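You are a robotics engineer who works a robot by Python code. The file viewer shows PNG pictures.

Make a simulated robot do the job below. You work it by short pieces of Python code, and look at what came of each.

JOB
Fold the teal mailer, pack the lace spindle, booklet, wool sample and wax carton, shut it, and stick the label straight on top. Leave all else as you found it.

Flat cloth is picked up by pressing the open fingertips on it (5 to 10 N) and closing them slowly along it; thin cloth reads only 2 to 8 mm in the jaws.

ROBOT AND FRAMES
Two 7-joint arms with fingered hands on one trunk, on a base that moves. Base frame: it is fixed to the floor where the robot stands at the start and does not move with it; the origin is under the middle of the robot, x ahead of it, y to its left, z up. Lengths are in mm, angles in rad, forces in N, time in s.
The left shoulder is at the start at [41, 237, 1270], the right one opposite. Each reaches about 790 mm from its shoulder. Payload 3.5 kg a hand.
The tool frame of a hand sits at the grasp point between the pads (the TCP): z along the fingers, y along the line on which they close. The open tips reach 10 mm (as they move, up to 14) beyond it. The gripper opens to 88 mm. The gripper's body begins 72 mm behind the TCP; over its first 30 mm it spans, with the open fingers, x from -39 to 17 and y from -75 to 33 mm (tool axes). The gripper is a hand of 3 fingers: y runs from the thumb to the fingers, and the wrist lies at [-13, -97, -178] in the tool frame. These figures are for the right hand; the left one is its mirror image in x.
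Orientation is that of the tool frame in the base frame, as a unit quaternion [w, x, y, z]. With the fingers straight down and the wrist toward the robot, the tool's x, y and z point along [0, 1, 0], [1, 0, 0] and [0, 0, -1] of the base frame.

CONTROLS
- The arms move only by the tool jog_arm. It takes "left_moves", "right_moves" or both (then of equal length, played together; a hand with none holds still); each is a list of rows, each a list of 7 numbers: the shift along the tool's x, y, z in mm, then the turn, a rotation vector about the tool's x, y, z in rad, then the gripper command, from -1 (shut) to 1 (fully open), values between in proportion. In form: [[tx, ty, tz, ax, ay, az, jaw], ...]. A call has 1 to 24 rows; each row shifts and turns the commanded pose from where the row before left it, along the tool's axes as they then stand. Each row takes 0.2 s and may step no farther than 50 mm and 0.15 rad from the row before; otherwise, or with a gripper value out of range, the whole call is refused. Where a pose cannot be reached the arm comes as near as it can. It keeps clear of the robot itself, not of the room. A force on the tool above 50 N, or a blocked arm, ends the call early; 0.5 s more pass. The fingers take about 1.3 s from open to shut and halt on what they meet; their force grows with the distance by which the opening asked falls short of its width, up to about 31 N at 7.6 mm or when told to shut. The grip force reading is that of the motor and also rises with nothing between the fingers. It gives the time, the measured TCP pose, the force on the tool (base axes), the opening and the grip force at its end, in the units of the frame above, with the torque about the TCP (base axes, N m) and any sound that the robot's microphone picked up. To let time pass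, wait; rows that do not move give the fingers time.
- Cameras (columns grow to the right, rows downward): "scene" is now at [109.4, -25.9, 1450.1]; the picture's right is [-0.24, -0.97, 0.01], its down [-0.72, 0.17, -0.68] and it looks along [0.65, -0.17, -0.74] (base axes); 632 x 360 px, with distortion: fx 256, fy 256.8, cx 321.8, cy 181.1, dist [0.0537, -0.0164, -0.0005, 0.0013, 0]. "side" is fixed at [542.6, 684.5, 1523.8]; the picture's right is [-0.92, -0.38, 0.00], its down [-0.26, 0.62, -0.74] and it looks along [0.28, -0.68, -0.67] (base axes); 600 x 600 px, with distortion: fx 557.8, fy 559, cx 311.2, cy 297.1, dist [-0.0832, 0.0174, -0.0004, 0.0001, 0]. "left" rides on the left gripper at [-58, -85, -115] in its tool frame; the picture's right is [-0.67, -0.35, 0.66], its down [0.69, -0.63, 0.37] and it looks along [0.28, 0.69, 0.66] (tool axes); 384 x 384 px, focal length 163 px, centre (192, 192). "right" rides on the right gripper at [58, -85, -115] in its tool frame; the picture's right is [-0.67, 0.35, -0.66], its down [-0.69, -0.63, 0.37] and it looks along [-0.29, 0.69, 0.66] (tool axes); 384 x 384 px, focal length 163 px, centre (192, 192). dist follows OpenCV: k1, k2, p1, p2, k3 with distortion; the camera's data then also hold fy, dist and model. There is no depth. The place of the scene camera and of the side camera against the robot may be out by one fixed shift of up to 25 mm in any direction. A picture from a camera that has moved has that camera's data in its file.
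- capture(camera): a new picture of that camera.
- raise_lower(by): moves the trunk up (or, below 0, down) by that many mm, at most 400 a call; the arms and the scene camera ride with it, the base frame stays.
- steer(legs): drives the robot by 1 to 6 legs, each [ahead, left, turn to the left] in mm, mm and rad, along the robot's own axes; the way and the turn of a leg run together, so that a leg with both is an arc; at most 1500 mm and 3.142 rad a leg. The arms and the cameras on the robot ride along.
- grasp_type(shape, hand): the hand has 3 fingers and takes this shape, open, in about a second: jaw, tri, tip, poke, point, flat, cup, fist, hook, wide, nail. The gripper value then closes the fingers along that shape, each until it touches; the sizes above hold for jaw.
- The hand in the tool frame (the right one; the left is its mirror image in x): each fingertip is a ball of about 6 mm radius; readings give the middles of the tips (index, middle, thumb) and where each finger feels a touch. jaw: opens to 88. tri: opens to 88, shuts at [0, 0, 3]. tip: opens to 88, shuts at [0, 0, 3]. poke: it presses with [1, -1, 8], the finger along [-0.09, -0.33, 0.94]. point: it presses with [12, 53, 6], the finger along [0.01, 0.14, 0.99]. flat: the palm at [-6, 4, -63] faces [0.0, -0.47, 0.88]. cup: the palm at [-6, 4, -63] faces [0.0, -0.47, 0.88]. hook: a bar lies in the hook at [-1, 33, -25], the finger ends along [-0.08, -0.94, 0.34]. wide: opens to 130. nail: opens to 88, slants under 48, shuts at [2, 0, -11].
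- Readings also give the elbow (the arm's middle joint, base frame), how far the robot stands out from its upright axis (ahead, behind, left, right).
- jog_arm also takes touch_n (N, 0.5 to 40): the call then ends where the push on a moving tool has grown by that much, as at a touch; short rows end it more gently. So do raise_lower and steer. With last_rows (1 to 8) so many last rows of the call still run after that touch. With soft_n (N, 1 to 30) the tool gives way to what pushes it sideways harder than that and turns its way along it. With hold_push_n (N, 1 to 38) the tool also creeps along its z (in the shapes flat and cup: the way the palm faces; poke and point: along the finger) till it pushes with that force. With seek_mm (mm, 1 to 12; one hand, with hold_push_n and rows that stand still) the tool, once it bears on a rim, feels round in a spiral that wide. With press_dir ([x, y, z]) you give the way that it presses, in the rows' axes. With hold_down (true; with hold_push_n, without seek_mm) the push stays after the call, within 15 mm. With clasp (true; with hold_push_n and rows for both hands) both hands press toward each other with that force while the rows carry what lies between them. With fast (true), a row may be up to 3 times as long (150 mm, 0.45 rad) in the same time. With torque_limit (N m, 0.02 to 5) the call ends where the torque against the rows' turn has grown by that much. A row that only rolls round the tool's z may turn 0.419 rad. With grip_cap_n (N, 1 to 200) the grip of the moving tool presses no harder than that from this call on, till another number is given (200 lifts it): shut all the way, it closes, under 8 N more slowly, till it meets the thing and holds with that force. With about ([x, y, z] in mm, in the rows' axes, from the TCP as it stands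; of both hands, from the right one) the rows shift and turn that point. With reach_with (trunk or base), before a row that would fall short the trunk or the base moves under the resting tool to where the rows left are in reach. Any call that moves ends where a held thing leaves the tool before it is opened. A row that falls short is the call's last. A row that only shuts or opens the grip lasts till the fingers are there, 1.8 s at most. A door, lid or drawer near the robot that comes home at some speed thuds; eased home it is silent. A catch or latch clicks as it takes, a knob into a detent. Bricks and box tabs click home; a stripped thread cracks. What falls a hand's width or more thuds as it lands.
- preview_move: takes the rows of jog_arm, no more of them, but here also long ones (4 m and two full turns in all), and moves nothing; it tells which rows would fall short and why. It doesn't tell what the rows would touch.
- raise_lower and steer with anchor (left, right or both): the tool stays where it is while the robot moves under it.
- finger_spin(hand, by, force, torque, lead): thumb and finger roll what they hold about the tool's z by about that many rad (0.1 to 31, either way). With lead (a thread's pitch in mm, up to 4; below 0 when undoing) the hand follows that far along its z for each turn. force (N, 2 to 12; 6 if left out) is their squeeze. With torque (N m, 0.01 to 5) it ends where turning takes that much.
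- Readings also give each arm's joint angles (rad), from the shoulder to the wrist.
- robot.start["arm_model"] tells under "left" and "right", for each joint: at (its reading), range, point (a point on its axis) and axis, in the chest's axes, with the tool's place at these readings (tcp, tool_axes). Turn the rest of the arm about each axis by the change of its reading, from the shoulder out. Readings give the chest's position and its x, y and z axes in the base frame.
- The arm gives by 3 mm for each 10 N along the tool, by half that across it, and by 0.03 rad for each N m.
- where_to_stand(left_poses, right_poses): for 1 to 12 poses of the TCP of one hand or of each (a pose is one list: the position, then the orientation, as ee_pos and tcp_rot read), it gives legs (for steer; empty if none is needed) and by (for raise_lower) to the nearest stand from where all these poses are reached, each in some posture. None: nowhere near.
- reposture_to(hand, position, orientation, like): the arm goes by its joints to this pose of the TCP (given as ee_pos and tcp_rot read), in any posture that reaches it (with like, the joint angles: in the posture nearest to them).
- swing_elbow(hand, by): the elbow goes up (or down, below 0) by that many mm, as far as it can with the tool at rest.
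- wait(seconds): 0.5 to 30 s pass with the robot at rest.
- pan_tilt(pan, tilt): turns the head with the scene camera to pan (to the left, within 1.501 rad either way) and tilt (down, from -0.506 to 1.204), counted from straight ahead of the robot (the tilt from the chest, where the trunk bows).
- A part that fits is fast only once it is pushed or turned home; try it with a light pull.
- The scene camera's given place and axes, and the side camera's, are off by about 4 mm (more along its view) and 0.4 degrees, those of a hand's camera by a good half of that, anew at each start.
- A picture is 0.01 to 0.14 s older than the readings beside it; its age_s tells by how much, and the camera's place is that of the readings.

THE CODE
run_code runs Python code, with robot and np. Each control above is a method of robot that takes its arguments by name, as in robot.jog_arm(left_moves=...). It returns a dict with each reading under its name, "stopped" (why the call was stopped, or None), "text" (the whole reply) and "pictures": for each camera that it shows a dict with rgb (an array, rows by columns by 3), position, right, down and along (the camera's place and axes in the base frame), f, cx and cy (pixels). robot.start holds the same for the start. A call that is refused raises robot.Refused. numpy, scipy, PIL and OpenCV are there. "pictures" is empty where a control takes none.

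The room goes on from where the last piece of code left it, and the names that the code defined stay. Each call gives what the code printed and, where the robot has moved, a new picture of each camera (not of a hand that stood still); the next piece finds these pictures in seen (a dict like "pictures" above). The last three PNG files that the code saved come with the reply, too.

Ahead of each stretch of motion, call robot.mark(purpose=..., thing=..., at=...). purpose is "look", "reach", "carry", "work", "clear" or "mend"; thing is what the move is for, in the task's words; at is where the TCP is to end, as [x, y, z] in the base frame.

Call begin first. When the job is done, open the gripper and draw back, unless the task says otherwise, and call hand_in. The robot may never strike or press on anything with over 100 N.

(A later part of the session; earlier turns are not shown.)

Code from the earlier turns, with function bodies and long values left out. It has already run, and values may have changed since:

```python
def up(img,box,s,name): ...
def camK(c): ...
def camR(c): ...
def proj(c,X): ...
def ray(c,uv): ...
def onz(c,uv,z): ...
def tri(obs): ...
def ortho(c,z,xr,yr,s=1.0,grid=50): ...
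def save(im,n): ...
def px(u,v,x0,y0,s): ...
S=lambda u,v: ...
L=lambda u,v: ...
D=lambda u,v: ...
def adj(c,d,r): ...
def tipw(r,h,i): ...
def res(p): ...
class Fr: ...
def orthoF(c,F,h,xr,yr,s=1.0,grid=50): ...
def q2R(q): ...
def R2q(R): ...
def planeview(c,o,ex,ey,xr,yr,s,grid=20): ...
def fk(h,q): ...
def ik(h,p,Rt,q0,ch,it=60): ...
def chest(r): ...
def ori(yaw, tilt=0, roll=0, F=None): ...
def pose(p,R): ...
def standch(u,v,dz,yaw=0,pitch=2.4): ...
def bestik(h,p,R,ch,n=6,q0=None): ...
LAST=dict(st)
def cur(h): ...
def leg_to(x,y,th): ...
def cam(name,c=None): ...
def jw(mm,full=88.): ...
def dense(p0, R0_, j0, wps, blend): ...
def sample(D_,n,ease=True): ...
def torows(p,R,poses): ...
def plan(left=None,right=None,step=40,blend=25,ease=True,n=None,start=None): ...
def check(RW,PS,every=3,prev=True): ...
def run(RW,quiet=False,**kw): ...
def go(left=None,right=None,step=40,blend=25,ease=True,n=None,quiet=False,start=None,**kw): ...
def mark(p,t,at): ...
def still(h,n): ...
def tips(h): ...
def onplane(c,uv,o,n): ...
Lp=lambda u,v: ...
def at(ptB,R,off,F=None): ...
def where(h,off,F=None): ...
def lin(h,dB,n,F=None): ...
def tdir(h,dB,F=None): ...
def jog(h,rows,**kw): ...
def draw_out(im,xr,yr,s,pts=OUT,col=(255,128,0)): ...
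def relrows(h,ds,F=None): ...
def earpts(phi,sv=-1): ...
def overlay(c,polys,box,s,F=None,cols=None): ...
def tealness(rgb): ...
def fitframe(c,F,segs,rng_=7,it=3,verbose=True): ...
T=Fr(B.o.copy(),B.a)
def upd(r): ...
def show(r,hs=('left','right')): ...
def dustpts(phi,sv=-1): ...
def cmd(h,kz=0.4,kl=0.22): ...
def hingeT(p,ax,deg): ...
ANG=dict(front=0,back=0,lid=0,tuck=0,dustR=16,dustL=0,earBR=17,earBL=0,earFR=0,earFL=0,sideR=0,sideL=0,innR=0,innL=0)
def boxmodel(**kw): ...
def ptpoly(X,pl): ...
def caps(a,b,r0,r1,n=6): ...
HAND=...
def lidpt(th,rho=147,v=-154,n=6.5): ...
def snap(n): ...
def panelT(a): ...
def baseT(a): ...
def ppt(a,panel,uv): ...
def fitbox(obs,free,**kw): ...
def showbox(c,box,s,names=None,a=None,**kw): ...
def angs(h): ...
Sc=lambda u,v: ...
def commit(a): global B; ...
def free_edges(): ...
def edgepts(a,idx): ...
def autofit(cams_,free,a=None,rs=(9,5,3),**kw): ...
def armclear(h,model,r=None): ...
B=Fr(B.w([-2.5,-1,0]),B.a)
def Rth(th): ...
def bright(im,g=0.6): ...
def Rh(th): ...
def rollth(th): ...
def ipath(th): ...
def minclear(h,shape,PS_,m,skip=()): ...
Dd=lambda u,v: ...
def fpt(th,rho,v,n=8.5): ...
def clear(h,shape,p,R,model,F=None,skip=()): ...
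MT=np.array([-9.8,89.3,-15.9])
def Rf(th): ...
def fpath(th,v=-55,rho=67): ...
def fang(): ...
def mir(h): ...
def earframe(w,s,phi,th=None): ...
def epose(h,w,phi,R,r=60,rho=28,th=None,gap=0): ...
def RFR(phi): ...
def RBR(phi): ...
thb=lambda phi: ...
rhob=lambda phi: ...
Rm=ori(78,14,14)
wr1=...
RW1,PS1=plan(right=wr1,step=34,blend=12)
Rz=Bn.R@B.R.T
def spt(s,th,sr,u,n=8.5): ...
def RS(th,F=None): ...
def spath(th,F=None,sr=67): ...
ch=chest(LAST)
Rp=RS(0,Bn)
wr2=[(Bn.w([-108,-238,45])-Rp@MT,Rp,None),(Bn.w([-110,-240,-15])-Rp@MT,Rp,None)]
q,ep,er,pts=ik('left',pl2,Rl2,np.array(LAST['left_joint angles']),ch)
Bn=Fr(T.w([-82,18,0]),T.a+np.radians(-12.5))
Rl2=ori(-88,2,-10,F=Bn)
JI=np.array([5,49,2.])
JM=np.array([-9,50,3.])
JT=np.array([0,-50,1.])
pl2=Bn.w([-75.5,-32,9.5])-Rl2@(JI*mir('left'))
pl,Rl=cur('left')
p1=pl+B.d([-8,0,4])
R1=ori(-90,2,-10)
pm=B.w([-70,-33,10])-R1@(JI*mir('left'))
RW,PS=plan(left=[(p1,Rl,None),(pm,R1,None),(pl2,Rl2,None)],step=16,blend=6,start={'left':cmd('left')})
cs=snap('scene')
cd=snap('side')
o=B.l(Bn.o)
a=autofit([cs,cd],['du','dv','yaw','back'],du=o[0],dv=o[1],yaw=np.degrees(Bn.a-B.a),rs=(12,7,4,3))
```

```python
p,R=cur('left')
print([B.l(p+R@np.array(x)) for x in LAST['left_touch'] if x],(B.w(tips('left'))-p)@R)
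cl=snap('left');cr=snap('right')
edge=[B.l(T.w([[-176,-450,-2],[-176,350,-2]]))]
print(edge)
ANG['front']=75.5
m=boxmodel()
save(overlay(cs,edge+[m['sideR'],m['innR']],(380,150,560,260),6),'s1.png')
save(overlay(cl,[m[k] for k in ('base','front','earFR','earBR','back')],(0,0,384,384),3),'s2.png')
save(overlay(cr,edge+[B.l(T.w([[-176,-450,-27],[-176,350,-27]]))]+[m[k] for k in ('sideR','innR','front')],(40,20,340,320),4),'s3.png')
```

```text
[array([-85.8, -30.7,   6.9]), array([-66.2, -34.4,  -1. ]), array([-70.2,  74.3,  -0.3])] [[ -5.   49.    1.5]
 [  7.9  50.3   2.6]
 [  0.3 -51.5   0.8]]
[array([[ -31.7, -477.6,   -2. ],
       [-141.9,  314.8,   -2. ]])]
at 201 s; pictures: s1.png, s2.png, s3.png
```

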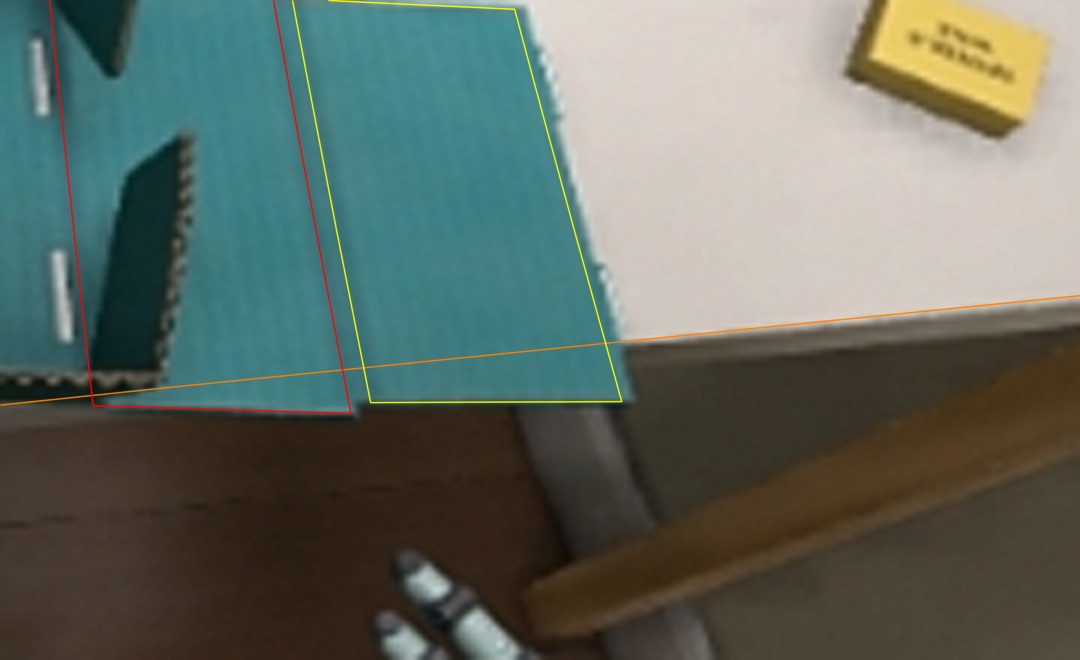

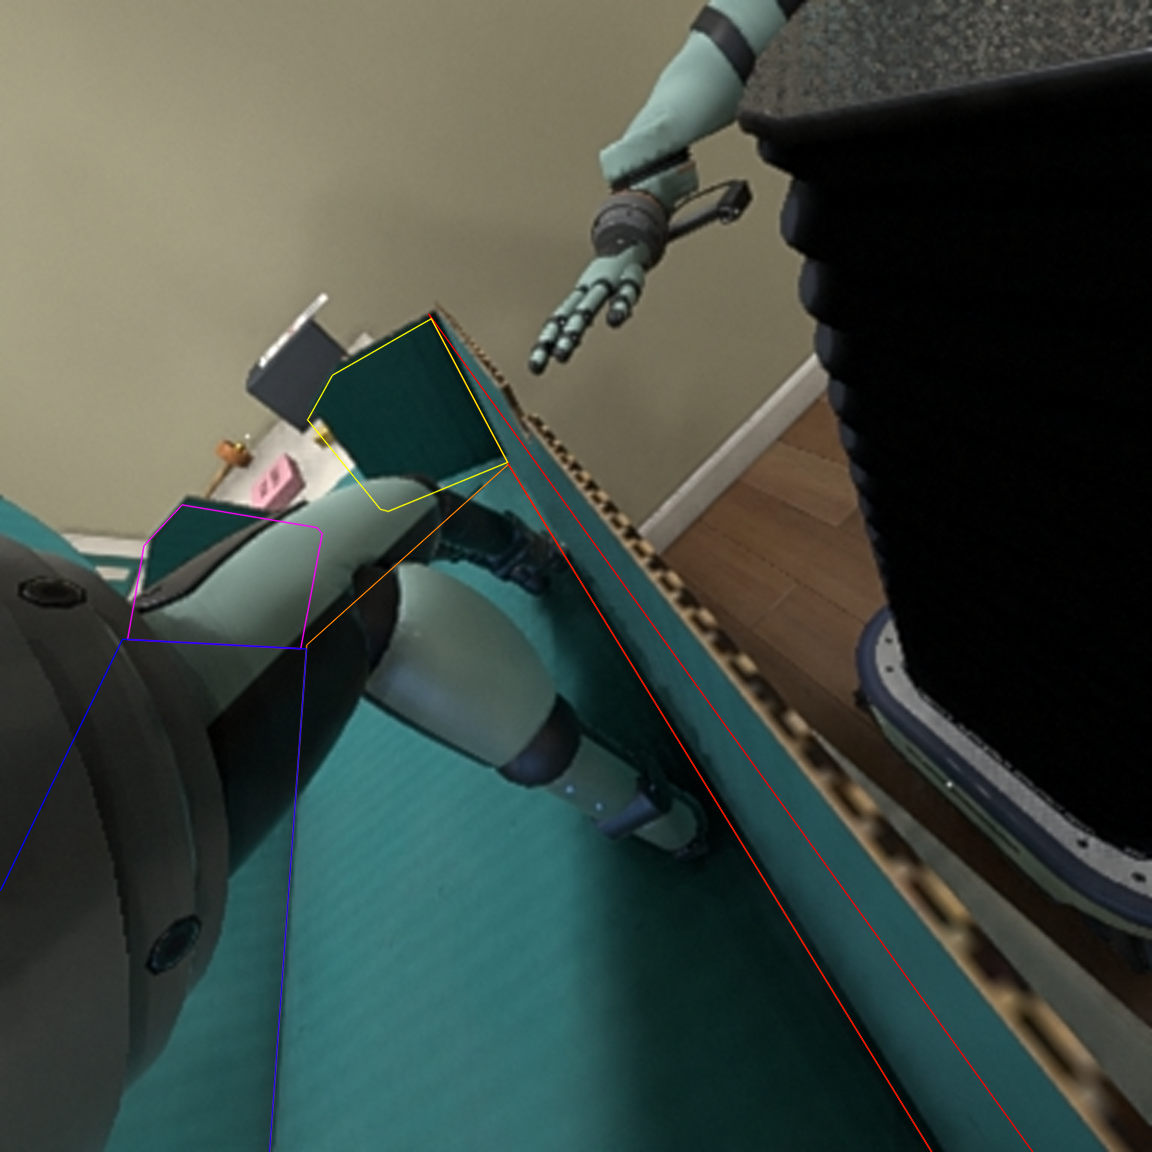

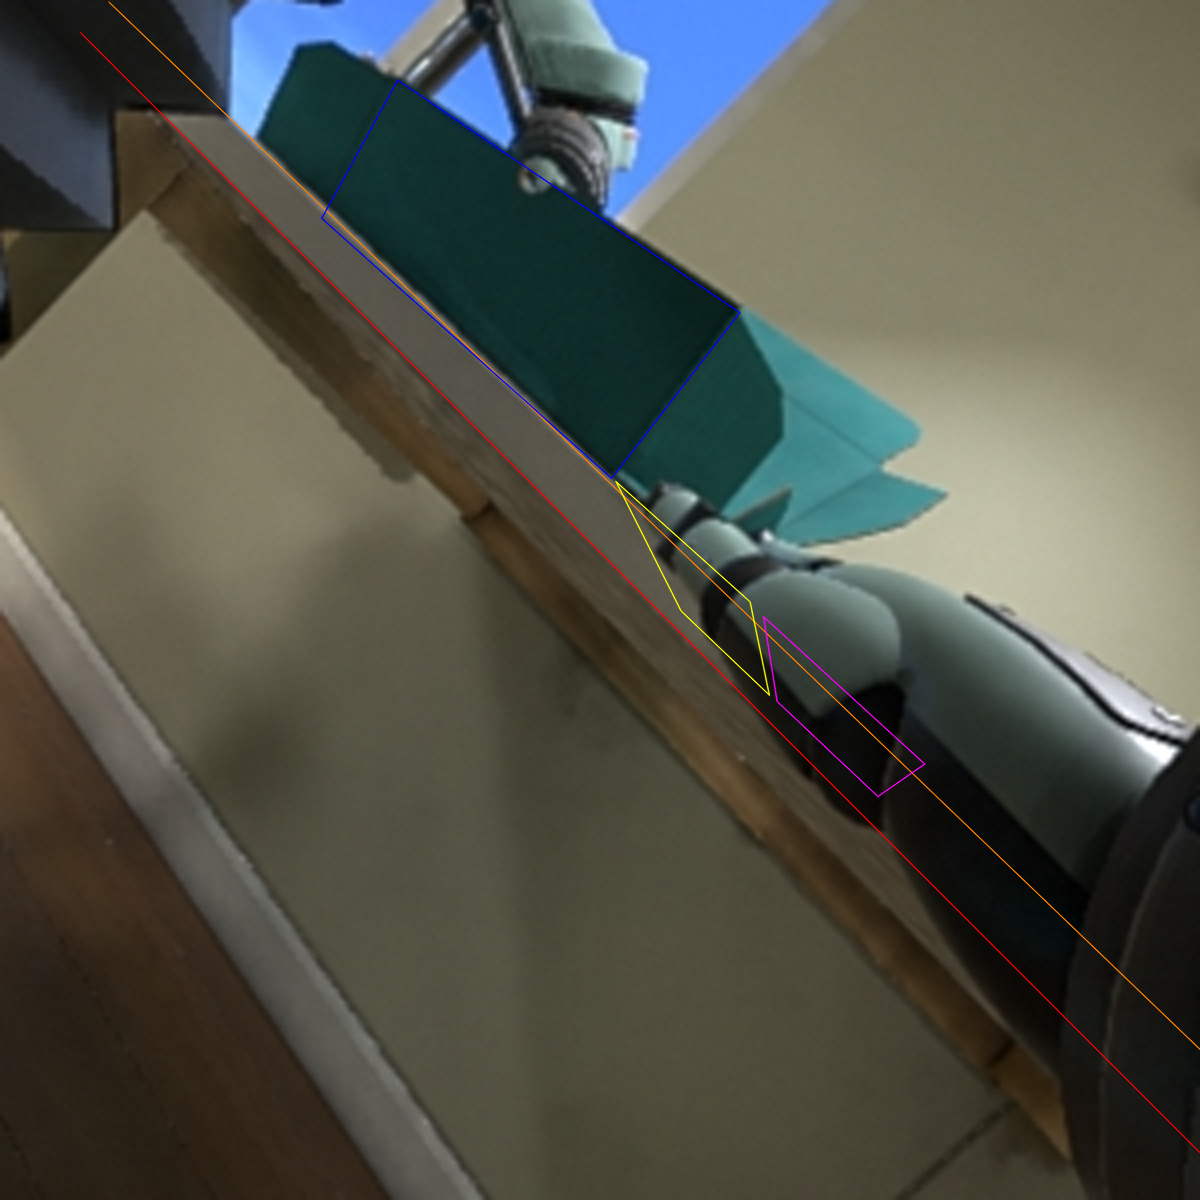

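```python
ANG['front']=75
tp=tips('right');print(tp)
save(overlay(cs,[[x,x+[0,0,.1]] for x in tp]+[[x+[-6,0,0],x+[6,0,0]] for x in tp],(430,230,500,300),10),'s1.png')
def RS(th): return ori(np.interp(th,[0,15,45,80,105],[40,46,66,82,86]),np.interp(th,[0,15,45,105],[41,39,32,24]),0)
def spath(th):
    R=RS(th);sr=np.interp(th,[0,10,40,75],[144,142,105,70])
    return B.w(spt(-1,th,sr,np.interp(th,[0,4,16,90],[-70,-70,-58,-35])))-R@MT,R
R=RS(0)
wr=[(at([-84,-290,-14],R,MT),R,None),(at([-70.5,-282,-13],R,MT),R,None)]+[(*spath(th),None) for th in [2,6,12,20,32,45,60,75,88,99]]
RW,PS=plan(right=wr,step=20,blend=4)
print(len(RW['right']));check(RW,PS,4)
for p,R,j in PS['right']:
    t_=B.l(p+R@MT);th=max(0,np.degrees(np.arctan2(t_[2]+0.7,-138-t_[1])+np.arcsin(8.5/np.hypot(t_[2]+.7,138+t_[1]))))
    print(t_,'th %.0f'%th,clear('right','flat',p,R,boxmodel(sideR=th,earFR=max(77,th),earBR=max(80,th))))
```

```text
[[-152.1 -226.6  -15.2]
 [-134.3 -236.6  -13.8]
 [-196.4 -229.9  -23. ]]
21
right 3 tcp [-139.2 -313.2  -84.6] err 0 q [-28.  21.  17. 107. 134. -63. -82.] elb [-533.6 -355.9   80.4] wr [-277.1 -444.4  -14. ]
right 7 tcp [-106.6 -305.9  -38.7] err 0 q [-24.  32.  15. 113. 131. -61. -70.] elb [-502.4 -408.8   93.1] wr [-223.3 -452.    40.2]
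right 11 tcp [ -92.6 -283.5   -6.8] err 0 q [-18.  44.  11. 116. 131. -65. -61.] elb [-457.4 -456.8  113.5] wr [-171.6 -445.7   86.1]
right 15 tcp [ -74.5 -251.9    9.9] err 0 q [ -7.  52.   3. 115. 132. -70. -54.] elb [-394.3 -482.8  125.4] wr [-113.9 -420.8  115.3]
right 19 tcp [ -52.6 -214.6   16.5] err 0 q [  9.  55.  -8. 112. 132. -76. -49.] elb [-323.6 -485.3  130.5] wr [ -56.7 -379.2  135.2]
right 20 tcp [ -51.2 -208.7   17.9] err 0 q [ 10.  55.  -9. 112. 131. -76. -47.] elb [-316.8 -484.8  131.3] wr [ -52.7 -371.9  138.7]
every row is in reach
right fingertips at the last pose, as now bent (base frame): [[617.0, -11.0, 875.0], [638.0, -9.0, 874.0], [581.0, -37.0, 878.0]]
[-126.2 -243.5  -14.1] th 0 {'palm': '108 innR', 'wrist': '155 innR', 'cam': '218 innR', 'index': '58 sideR', 'middle': '42 innR', 'thumb': '103 sideR'}
[-113.9 -257.1  -14.1] th 0 {'palm': '96 innR', 'wrist': '146 innR', 'cam': '207 innR', 'index': '50 innR', 'middle': '31 innR', 'thumb': '94 sideR'}
[-101.5 -270.7  -14. ] th 0 {'palm': '84 innR', 'wrist': '139 innR', 'cam': '198 innR', 'index': '38 innR', 'middle': '20 innR', 'thumb': '83 innR'}
[ -89.1 -284.4  -14. ] th 0 {'palm': '75 innR', 'wrist': '135 innR', 'cam': '190 innR', 'index': '28 innR', 'middle': '10 innR', 'thumb': '72 innR'}
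[ -74.4 -284.3  -13.3] th 0 {'palm': '61 innR', 'wrist': '122 innR', 'cam': '177 innR', 'index': '15 innR', 'middle': '5 innR', 'thumb': '57 innR'}
[ -69.  -281.3    0.9] th 4 {'palm': '54 innR', 'wrist': '115 innR', 'cam': '170 innR', 'index': '8 innR', 'middle': '1 innR', 'thumb': '51 innR'}
[ -63.  -277.    17.6] th 11 {'palm': '48 innR', 'wrist': '104 table', 'cam': '163 innR', 'index': '3 innR', 'middle': '1 innR', 'thumb': '45 innR'}
[ -58.8 -268.2   29.3] th 17 {'palm': '42 innR', 'wrist': '95 table', 'cam': '157 innR', 'index': '1 innR', 'middle': '1 innR', 'thumb': '41 innR'}
[ -56.1 -259.    38.5] th 22 {'palm': '39 innR', 'wrist': '87 table', 'cam': '152 innR', 'index': '-0 innR', 'middle': '1 innR', 'thumb': '38 innR'}
[ -54.5 -250.1   45.2] th 26 {'palm': '37 innR', 'wrist': '81 table', 'cam': '147 table', 'index': '-0 innR', 'middle': '1 innR', 'thumb': '37 innR'}
[ -53.2 -241.2   52. ] th 31 {'palm': '37 innR', 'wrist': '76 table', 'cam': '141 table', 'index': '0 innR', 'middle': '1 innR', 'thumb': '36 innR'}
[ -51.6 -232.    56.4] th 36 {'palm': '37 innR', 'wrist': '71 table', 'cam': '135 table', 'index': '0 innR', 'middle': '1 innR', 'thumb': '34 innR'}
[ -50.2 -222.9   60.4] th 40 {'palm': '40 innR', 'wrist': '67 table', 'cam': '129 table', 'index': '1 innR', 'middle': '1 innR', 'thumb': '34 innR'}
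[ -48.8 -213.5   64.2] th 46 {'palm': '44 innR', 'wrist': '64 table', 'cam': '124 table', 'index': '2 innR', 'middle': '1 innR', 'thumb': '33 innR'}
[ -46.5 -201.    66.4] th 52 {'palm': '50 innR', 'wrist': '60 table', 'cam': '117 table', 'index': '3 innR', 'middle': '1 innR', 'thumb': '34 innR'}
[ -44.4 -188.7   68.4] th 59 {'palm': '57 innR', 'wrist': '57 table', 'cam': '111 table', 'index': '4 innR', 'middle': '1 sideR', 'thumb': '35 innR'}
[ -42.2 -177.5   67. ] th 66 {'palm': '57 table', 'wrist': '53 table', 'cam': '103 table', 'index': '5 sideR', 'middle': '1 sideR', 'thumb': '36 sideR'}
[ -40.1 -166.6   65.1] th 73 {'palm': '55 table', 'wrist': '50 table', 'cam': '96 table', 'index': '6 sideR', 'middle': '1 sideR', 'thumb': '38 sideR'}
[ -37.  -154.2   67.5] th 84 {'palm': '60 table', 'wrist': '55 table', 'cam': '94 table', 'index': '8 sideR', 'middle': '1 sideR', 'thumb': '41 sideR'}
[ -35.3 -142.3   69.4] th 93 {'palm': '65 table', 'wrist': '61 table', 'cam': '93 table', 'index': '8 sideR', 'middle': '1 sideR', 'thumb': '43 sideR'}
[ -35.  -135.4   69.8] th 99 {'palm': '67 table', 'wrist': '63 table', 'cam': '94 table', 'index': '8 earFR', 'middle': '1 sideR', 'thumb': '39 earFR'}
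at 201 s; pictures: scene, side, s1.png
```

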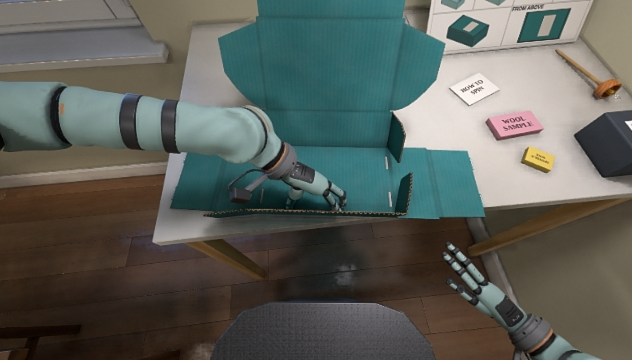

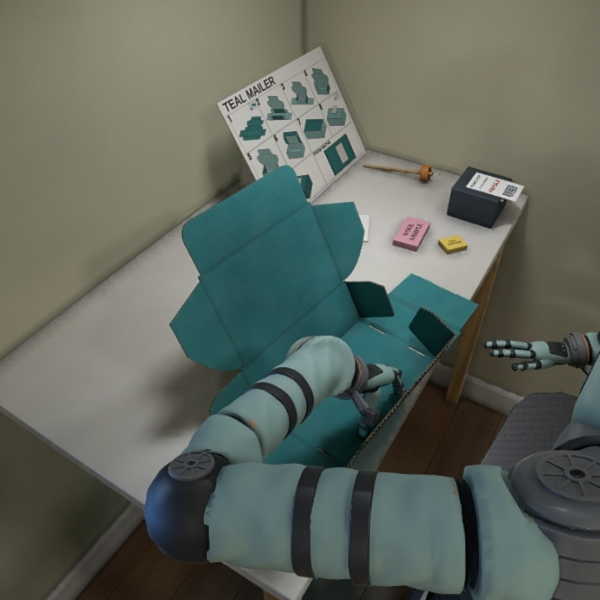

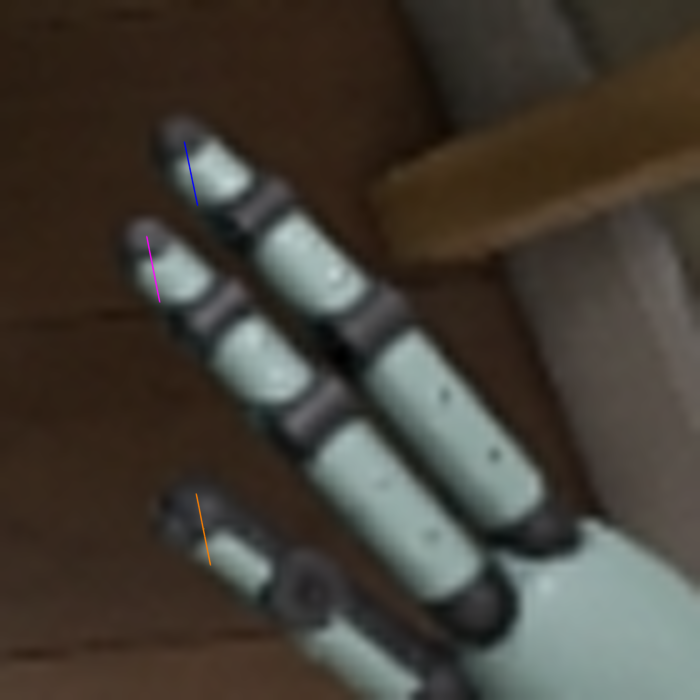

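```python
def spath(th):
    R=RS(th);sr=np.interp(th,[0,10,40,75],[146,142,105,70])
    return B.w(spt(-1,th,sr,np.interp(th,[0,5,16,90],[-72.5,-72,-58,-35])))-R@MT,R
R=RS(0)
wr=[(at([-84,-291,-14],R,MT),R,None),(at([-72.5,-284,-13],R,MT),R,None)]+[(*spath(th),None) for th in [2,6,12,20,32,45,60,75,88,98]]
RW,PS=plan(right=wr,step=20,blend=4);RW['right']+=still('right',2)
mark('work','teal mailer right side wall',wr[-1][0])
r=run(RW)
cs=snap('scene');cd=snap('side')
a=autofit([cs,cd],['du','dv','yaw','back','sideR','innR'],sideR=95,earFR=96,earBR=96)
save(showbox(cs,(250,80,520,260),4,a=a),'s1.png');save(showbox(cd,(300,220,510,470),4,a=a),'s2.png')
```

```text
t 206.0 stopped None
  ( left F [ 0.3 -0.2 19.9] hold 18 elb h 280 )
  right B [ -49.4 -211.    19.3] F [-0.8 -3.9  0.8] w 80.6 gf 0.1 elb [-317.1 -488.   132.9] q [  9.  56.  -8. 113. 131. -76. -47.]
     right_mean force [-0.62, -3.15, -0.33]
     right_touch [None, [-6.2, 97.3, -17.7], None]
{'du': -1.9, 'dv': 1.9, 'yaw': -0.4, 'back': 60.3, 'sideR': 95.8, 'innR': 3.7} n [178, 159] mad 0.77
at 206 s; pictures: scene, right, left, side, s1.png, s2.png
```

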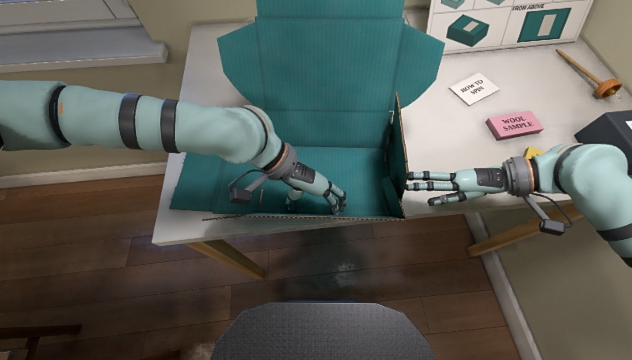

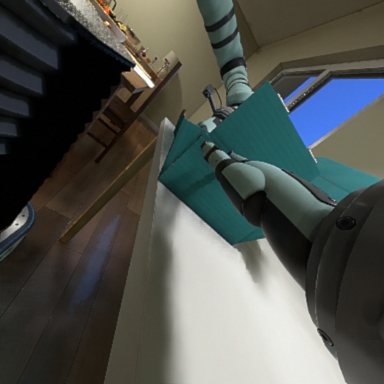

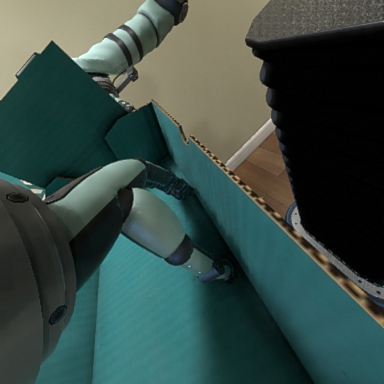

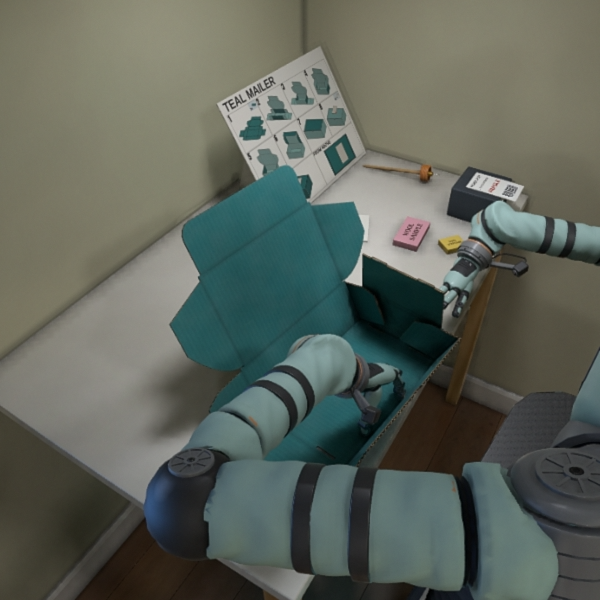

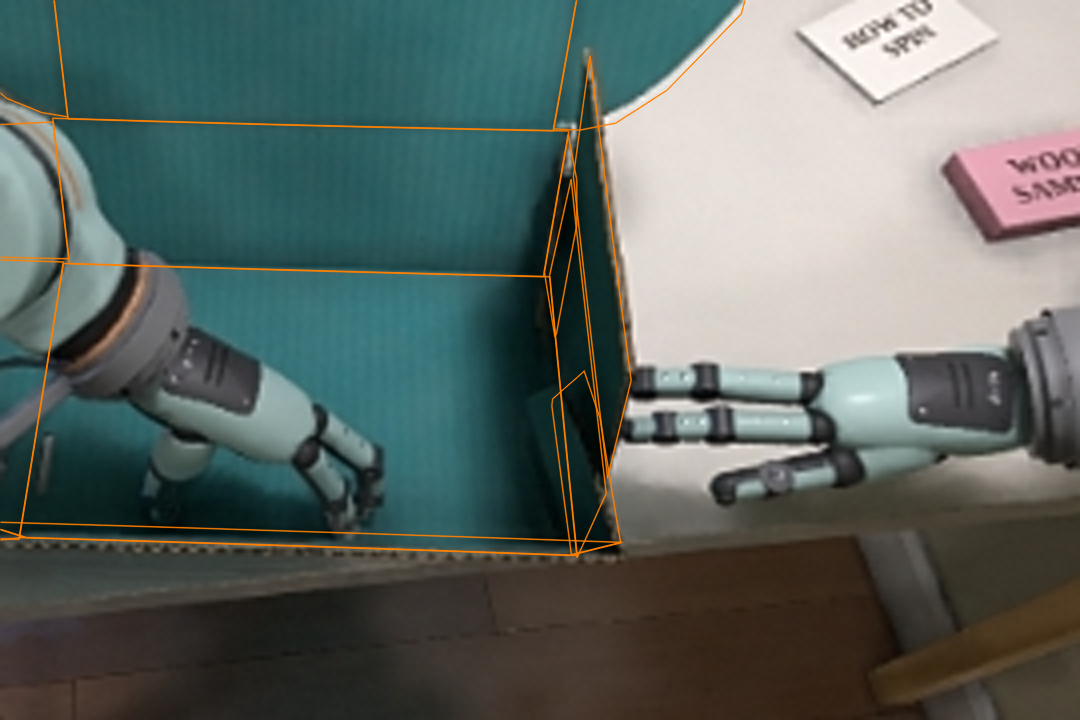

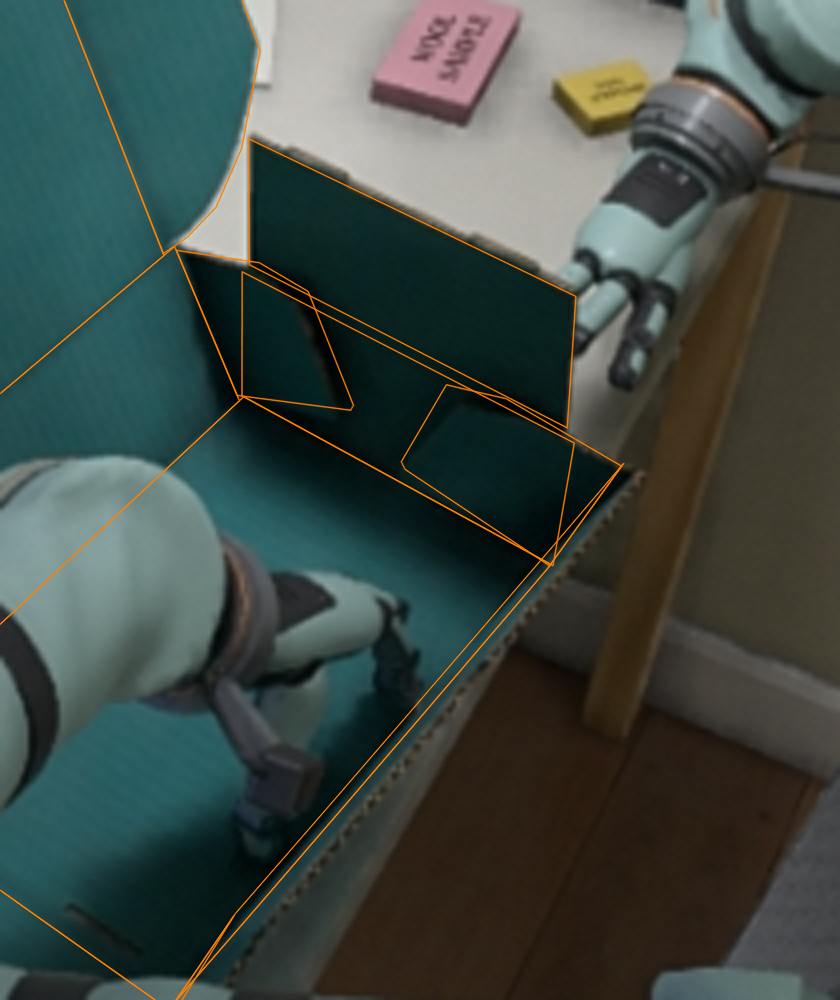

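```python
a.update(front=70,earFR=100,earBR=96,innR=2);commit(a)
wr=[(*spath(th),None) for th in [88,75]]
Rm=ori(76,28,0)
wr+=[(at(spt(-1,60,72,-52),Rm,MT),Rm,None),(at(spt(-1,48,72,-72),Rm,MT),Rm,None)]
Rm2=ori(76,28,0)
wr+=[(at([-112,-190,55],Rm2,MT),Rm2,None),(at([-126,-140,56],Rm2,MT),Rm2,None),(at(fpt(68,62,-112),Rm2,MT),Rm2,None),(at(fpt(80,63,-108),Rm2,MT),Rm2,None),(at(fpt(90,63,-108),Rm2,MT),Rm2,None)]
RW,PS=plan(right=wr,step=26,blend=8)
print(len(RW['right']));check(RW,PS,2)
for p,R,j in PS['right']: print(B.l(p+R@MT),clear('right','flat',p,R,boxmodel(sideR=56,earFR=85,earBR=85)))
print(clear('left','jaw',*cur('left'),boxmodel(front=90)))
```

```text
frame in table [-80.5  20.3   0. ] -8.3
11
right 1 tcp [ -63.5 -233.9    8.3] err 0 q [  0.  54.  -3. 114. 132. -73. -52.] elb [-355.3 -489.9  125.9] wr [ -81.8 -402.2  120.1]
right 3 tcp [ -99.9 -258.5   -7.7] err 0 q [-11.  52.   3. 116. 133. -72. -57.] elb [-407.4 -489.1  130.9] wr [-128.5 -425.7  103.8]
right 5 tcp [-141.1 -248.7   -0.8] err 0 q [-20.  52.   6. 124. 131. -70. -58.] elb [-446.4 -486.5  141.7] wr [-169.6 -415.8  110.7]
right 7 tcp [-150.5 -202.3   -0.4] err 0 q [-18.  49.   0. 131. 120. -64. -52.] elb [-444.8 -477.2  128.4] wr [-179.1 -369.5  111.1]
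right 9 tcp [-125.4 -175.1    4.3] err 0 q [-10.  49.  -5. 130. 113. -62. -45.] elb [-409.3 -474.   112.4] wr [-154.  -342.3  115.8]
right 10 tcp [-117.3 -174.9    6.3] err 0 q [ -8.  49.  -6. 129. 113. -62. -44.] elb [-400.6 -474.8  111.3] wr [-145.9 -342.   118. ]
every row is in reach
right fingertips at the last pose, as now bent (base frame): [[567.0, 39.0, 864.0], [589.0, 38.0, 862.0], [528.0, 19.0, 866.0]]
[ -35.  -148.8   69. ] {'palm': '16 innR', 'wrist': '58 table', 'cam': '95 table', 'index': '-8 innR', 'middle': '-5 innR', 'thumb': '-1 innR'}
[ -40.8 -165.4   64.1] {'palm': '34 innR', 'wrist': '51 table', 'cam': '98 table', 'index': '-8 sideR', 'middle': '-4 sideR', 'thumb': '14 sideR'}
[ -53.7 -181.8   56.6] {'palm': '51 innR', 'wrist': '53 table', 'cam': '109 table', 'index': '0 sideR', 'middle': '-3 sideR', 'thumb': '35 sideR'}
[ -73.2 -191.7   48.2] {'palm': '62 table', 'wrist': '60 table', 'cam': '121 table', 'index': '16 sideR', 'middle': '9 sideR', 'thumb': '57 sideR'}
[ -96.6 -191.    52. ] {'palm': '73 innR', 'wrist': '80 table', 'cam': '143 table', 'index': '32 sideR', 'middle': '12 sideR', 'thumb': '73 sideR'}
[-114.3 -181.8   55.2] {'palm': '76 innR', 'wrist': '94 table', 'cam': '158 table', 'index': '46 sideR', 'middle': '24 sideR', 'thumb': '85 sideR'}
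[-120.8 -158.5   55.6] {'palm': '68 innR', 'wrist': '97 table', 'cam': '161 table', 'index': '39 earFR', 'middle': '22 front', 'thumb': '82 front'}
[-123.7 -135.4   55.6] {'palm': '59 sideR', 'wrist': '92 innR', 'cam': '155 innR', 'index': '33 front', 'middle': '12 front', 'thumb': '72 front'}
[-113.3 -114.2   54.4] {'palm': '42 sideR', 'wrist': '72 innR', 'cam': '136 innR', 'index': '23 front', 'middle': '3 front', 'thumb': '55 front'}
[ -98.7 -108.3   60.2] {'palm': '27 sideR', 'wrist': '56 innR', 'cam': '119 innR', 'index': '7 front', 'middle': '-7 front', 'thumb': '38 front'}
[ -90.5 -108.    62.3] {'palm': '19 sideR', 'wrist': '50 innR', 'cam': '112 innR', 'index': '-1 front', 'middle': '-5 earFR', 'thumb': '30 front'}
{'palm': '8 front', 'wrist': '18 front', 'cam': '35 front', 'index': '-5 front', 'middle': '0 base', 'thumb': '-1 base'}
at 208 s; pictures: scene, side
```

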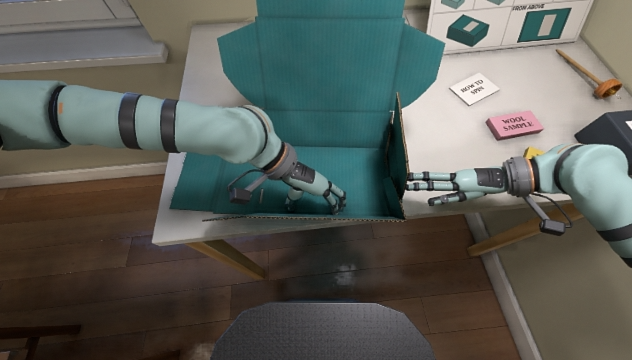

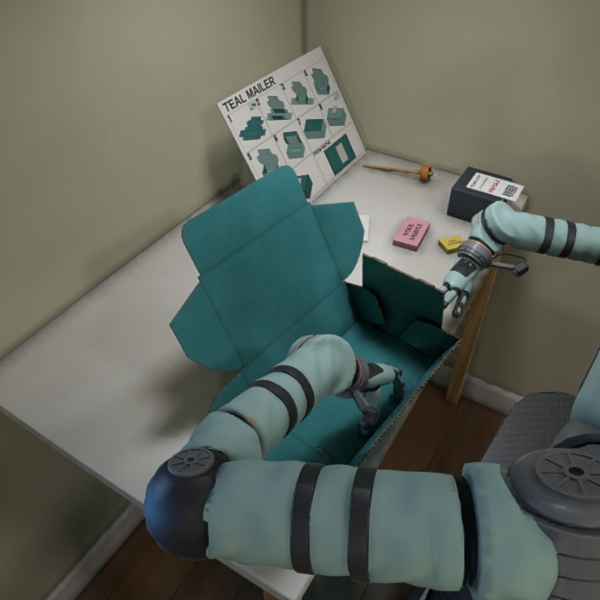

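```python
wr[3]=(at(spt(-1,45,72,-72),Rm,MT),Rm,None)
RW,PS=plan(right=wr,step=24,blend=8);RW['right']+=still('right',3)
mark('work','teal mailer front wall',wr[-1][0])
r=run(RW)
cs=snap('scene');cd=snap('side')
a=autofit([cs,cd],['du','dv','yaw','back','sideR','innR'],sideR=52,earFR=85,earBR=85,front=88,rs=(14,9,5,3))
save(showbox(cs,(250,80,520,260),4,a=a),'s1.png');save(showbox(cd,(300,220,510,470),4,a=a),'s2.png')
```

```text
t 212.0 stopped None
  ( left F [ 3.5  0.1 18.1] hold 18 elb h 279 )
  right B [-120.  -173.     6.4] F [-0.8  0.3  0.7] w 80.6 gf 0.0 elb [-401.  -477.8  114.5] q [ -9.  49.  -6. 131. 112. -62. -44.]
     right_mean force [-1.72, -0.36, -0.57]
     right_touch [None, [-13.0, 93.9, -16.4], None]
{'du': 1.1, 'dv': -2.8, 'yaw': 0.4, 'back': 60.3, 'sideR': 46.2, 'innR': -1.3} n [182, 168] mad 0.43
at 212 s; pictures: scene, right, side, s1.png, s2.png
```

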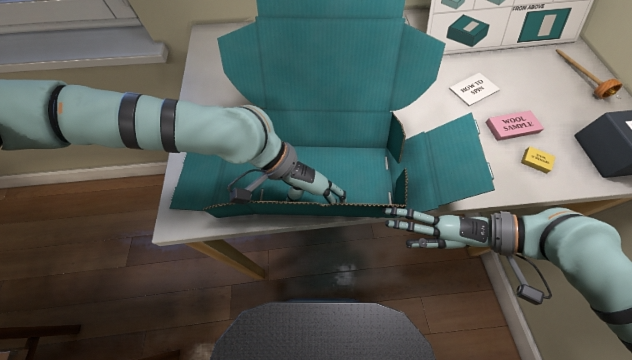

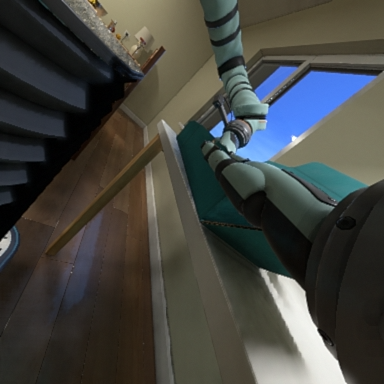

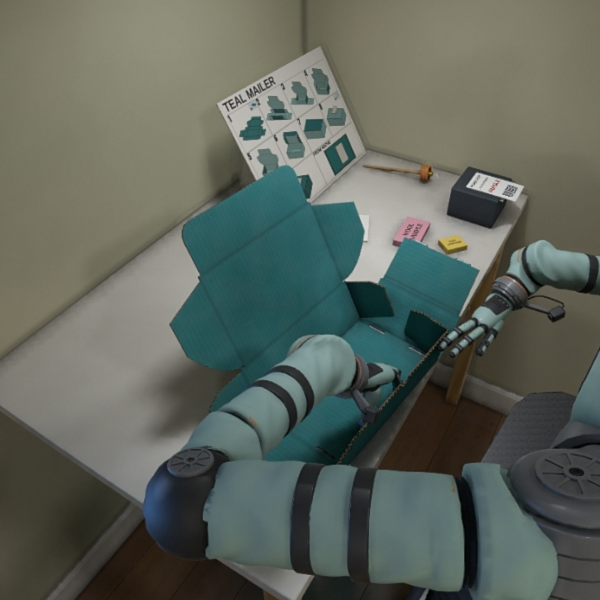

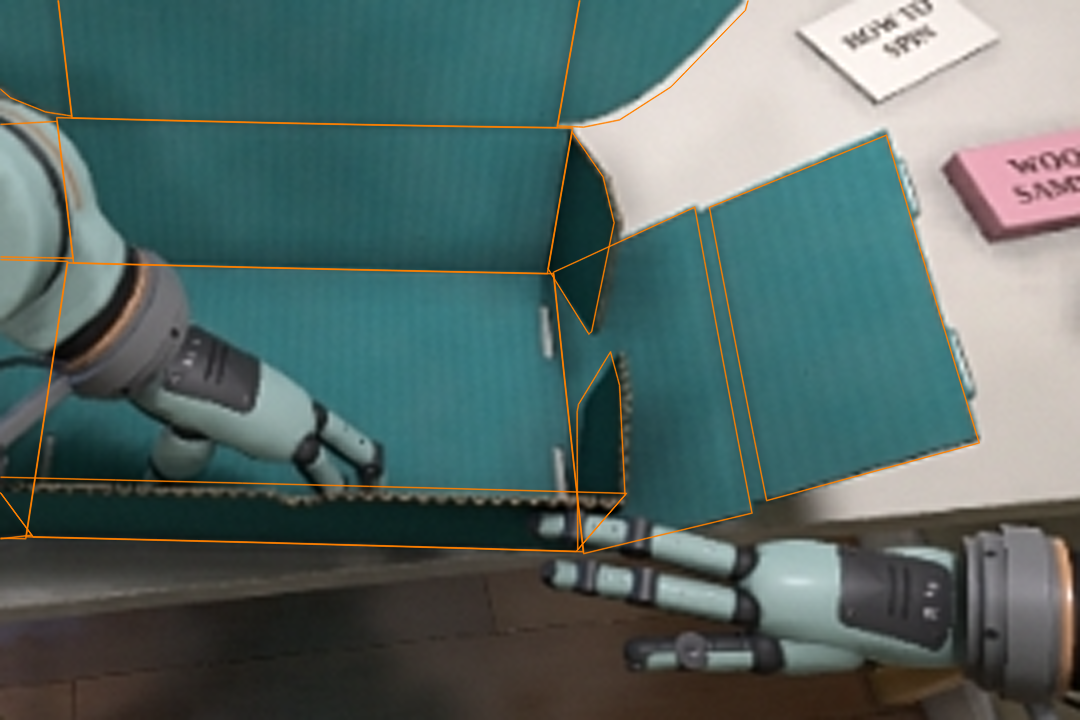

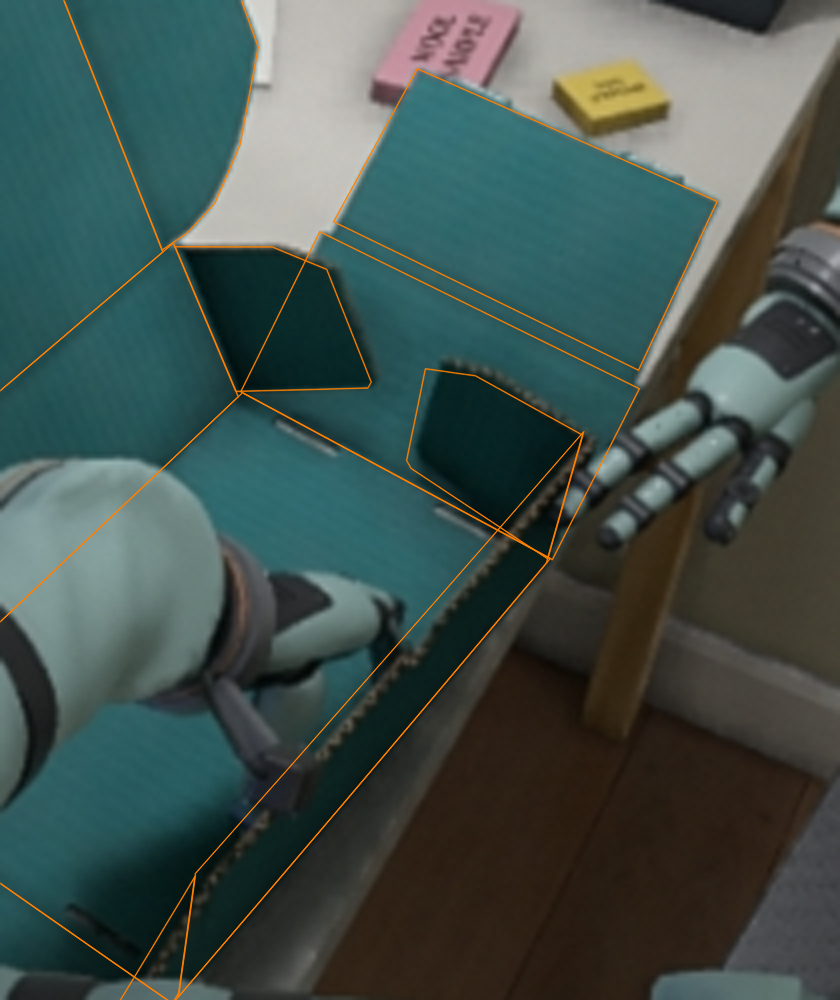

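```python
a.update(front=84,earFR=84,earBR=83,innR=0);commit(a)
def sidepts(s,th,psi,rho,st,nf=8,nt=8):
    d=lambda x: np.array([s*np.cos(np.radians(x)),np.sin(np.radians(x))]);no=lambda x: np.array([s*np.sin(np.radians(x)),-np.cos(np.radians(x))])
    H=np.array([s*138,-0.5]);P2=H+83*d(th)+7*d(th+psi/2)
    return P2+rho*d(th+psi)+nf*no(th+psi),H+st*d(th)+nt*no(th)
def jawhand(w):
    y=6.5+w/2;k=(44-w/2)
    H_=dict(HAND['jaw'])
    H_['index']=[(np.array(x),r_) for x,r_ in zip([[5,y-1,2],[6,y+1+k*.2,-18],[7,y+2+k*.32,-28],[7.5,(y+2+k*.32+29)/2,-42],[8,29-k*.1,-56]],[6.5,7.5,8,8.3,8.7])]
    H_['middle']=[(np.array(x),r_) for x,r_ in zip([[-9,y-.5,3],[-11,y+2.5+k*.2,-16],[-12,y+3.5+k*.32,-26],[-12.5,(y+3.5+k*.32+34)/2,-40],[-13,34-k*.1,-53]],[6.5,7.5,8,8.3,8.7])]
    H_['thumb']=[(np.array(x),r_) for x,r_ in zip(np.linspace([0,-y,2],[0,-28,-68],8),np.linspace(6.5,16,8))]
    return H_
def rollpose(h,th,psi,rho,st=None,tilt=None,w=88,u=-10,roll=-8,nf=8,nt=8):
    s=-1 if h=='right' else 1
    f,t=sidepts(s,th,psi,rho,st or 50,nf,nt)
    if st is not None:
        dv=(f-t);tilt=np.degrees(np.arctan2(dv[1],-s*dv[0]));w=np.linalg.norm(dv)-13
    R=ori(-s*90,tilt,-s*roll)
    return at([u,f[0],f[1]],R,np.array([-2,6+w/2,2.5])*mir(h)),R,jw(w),tilt,w
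S1=[(36,0,60,None,56,88),(55,0,62,None,57,88),(72,5,64,None,58,88),(80,25,64,None,57,88),(83,45,63,None,53,84),(85,60,62,None,47,76)]
S2=[(87,76,61,63),(89,92,60,60),(90,108,58,54),(90,124,55,47),(90,140,52,42),(90,155,48,39),(90,168,46,37),(90,180,44,37)]
q=np.array(LAST['right_joint angles']);ch=chest(LAST)
for x in S1+S2:
    p,R,j,tilt,w=rollpose('right',*x);q,ep,er,pts=ik('right',p,R,q,ch);q,ep,er,pts=ik('right',p,R,q,ch)
    m=boxmodel(sideR=x[0],innR=x[1],back=60 if len(x)>4 else 86,earFR=90,earBR=90)
    print(x[:2],'tcp',B.l(p),'tilt %.0f w %.0f err %.0f'%(tilt,w,ep),np.round(q*57.3),'elb',B.l(pts[3]),clear('right',jawhand(w),p,R,m))
print(clear('left','jaw',*cur('left'),boxmodel(sideR=90,innR=65)))
```

```text
frame in table [-79.7  17.8   0. ] -7.9
(36, 0) tcp [  -6.4 -294.1   41.3] tilt 56 w 88 err 28 [  21.   23.   30.   75.  162. -143.  -33.] elb [-283.1 -399.4   60.4] {'palm': '45 table', 'wrist': '14 table', 'cam': '18 table', 'index': '-1 innR', 'middle': '-4 innR', 'thumb': '-6 table'}
(55, 0) tcp [  -6.3 -261.1   79. ] tilt 57 w 88 err 13 [  23.   18.   32.   86.  162. -141.  -24.] elb [-277.3 -384.4   53.2] {'palm': '57 innR', 'wrist': '48 table', 'cam': '44 table', 'index': '1 innR', 'middle': '-1 innR', 'thumb': '31 table'}
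(72, 5) tcp [  -6.3 -216.3  104.8] tilt 58 w 88 err 0 [  25.   15.   29.   94.  162. -137.  -21.] elb [-252.3 -320.5   35.1] {'palm': '66 innR', 'wrist': '71 table', 'cam': '64 table', 'index': '1 innR', 'middle': '-0 innR', 'thumb': '57 table'}
(80, 25) tcp [  -6.3 -172.6  111.7] tilt 57 w 88 err 0 [  26.    9.   28.  100.  154. -134.  -20.] elb [-249.8 -285.4   28.3] {'palm': '70 innR', 'wrist': '81 table', 'cam': '72 table', 'index': '1 innR', 'middle': '-0 innR', 'thumb': '40 sideR'}
(83, 45) tcp [  -6.9 -144.6  106.4] tilt 53 w 84 err 0 [  26.    5.   26.  103.  146. -134.  -18.] elb [-250.3 -264.2   25.6] {'palm': '63 innR', 'wrist': '90 table', 'cam': '77 table', 'index': '0 innR', 'middle': '0 innR', 'thumb': '18 sideR'}
(85, 60) tcp [  -7.7 -127.9  100.2] tilt 47 w 76 err 0 [  26.    3.   23.  107.  140. -135.  -16.] elb [-250.3 -254.2   25. ] {'palm': '56 innR', 'wrist': '80 innR', 'cam': '87 table', 'index': '-0 innR', 'middle': '1 innR', 'thumb': '5 sideR'}
(87, 76) tcp [  -8.7 -116.9   90. ] tilt 38 w 72 err 0 [  26.    3.   20.  111.  132. -136.  -13.] elb [-248.9 -251.3   25.4] {'palm': '36 dustR', 'wrist': '31 dustR', 'cam': '100 dustR', 'index': '-0 innR', 'middle': '1 innR', 'thumb': '0 sideR'}
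(89, 92) tcp [  -9.9 -111.3   79.2] tilt 26 w 68 err 0 [  27.    4.   14.  116.  124. -139.   -7.] elb [-244.1 -255.9   27.4] {'palm': '38 dustR', 'wrist': '26 dustR', 'cam': '95 dustR', 'index': '-1 innR', 'middle': '1 innR', 'thumb': '-0 sideR'}
(90, 108) tcp [ -10.7 -110.6   67.2] tilt 18 w 62 err 0 [  27.    5.   10.  118.  118. -141.   -4.] elb [-242.2 -259.1   28.4] {'palm': '36 innR', 'wrist': '26 dustR', 'cam': '91 sideR', 'index': '-1 innR', 'middle': '1 innR', 'thumb': '-0 sideR'}
(90, 124) tcp [ -11.3 -114.    56.4] tilt 13 w 53 err 0 [  27.    6.    8.  118.  115. -142.   -3.] elb [-243.6 -260.9   27.9] {'palm': '27 innR', 'wrist': '27 dustR', 'cam': '87 sideR', 'index': '-1 innR', 'middle': '1 innR', 'thumb': '-0 sideR'}
(90, 140) tcp [ -11.7 -118.8   48.1] tilt 9 w 42 err 0 [  27.    7.    6.  119.  113. -144.   -2.] elb [-243.9 -264.7   28.1] {'palm': '20 innR', 'wrist': '28 dustR', 'cam': '85 sideR', 'index': '-1 innR', 'middle': '1 innR', 'thumb': '-0 sideR'}
(90, 155) tcp [ -12.  -124.6   43.5] tilt 7 w 30 err 0 [  26.    8.    6.  119.  113. -145.   -1.] elb [-244.9 -268.7   28.1] {'palm': '16 innR', 'wrist': '29 dustR', 'cam': '87 sideR', 'index': '-1 innR', 'middle': '0 innR', 'thumb': '-0 sideR'}
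(90, 168) tcp [ -12.1 -129.6   40.5] tilt 6 w 20 err 0 [  26.    8.    6.  119.  112. -145.   -1.] elb [-245.6 -272.1   28.2] {'palm': '14 innR', 'wrist': '29 dustR', 'cam': '89 sideR', 'index': '-0 innR', 'middle': '0 innR', 'thumb': '-0 sideR'}
(90, 180) tcp [ -12.2 -134.2   39.7] tilt 5 w 10 err 0 [  26.    9.    5.  119.  113. -145.   -1.] elb [-245.1 -276.7   28.9] {'palm': '12 innR', 'wrist': '30 dustR', 'cam': '92 sideR', 'index': '-0 innR', 'middle': '0 innR', 'thumb': '-0 sideR'}
{'palm': '16 front', 'wrist': '25 front', 'cam': '32 front', 'index': '-4 front', 'middle': '-1 base', 'thumb': '-1 base'}
at 212 s; pictures: none, as the robot has not moved
```

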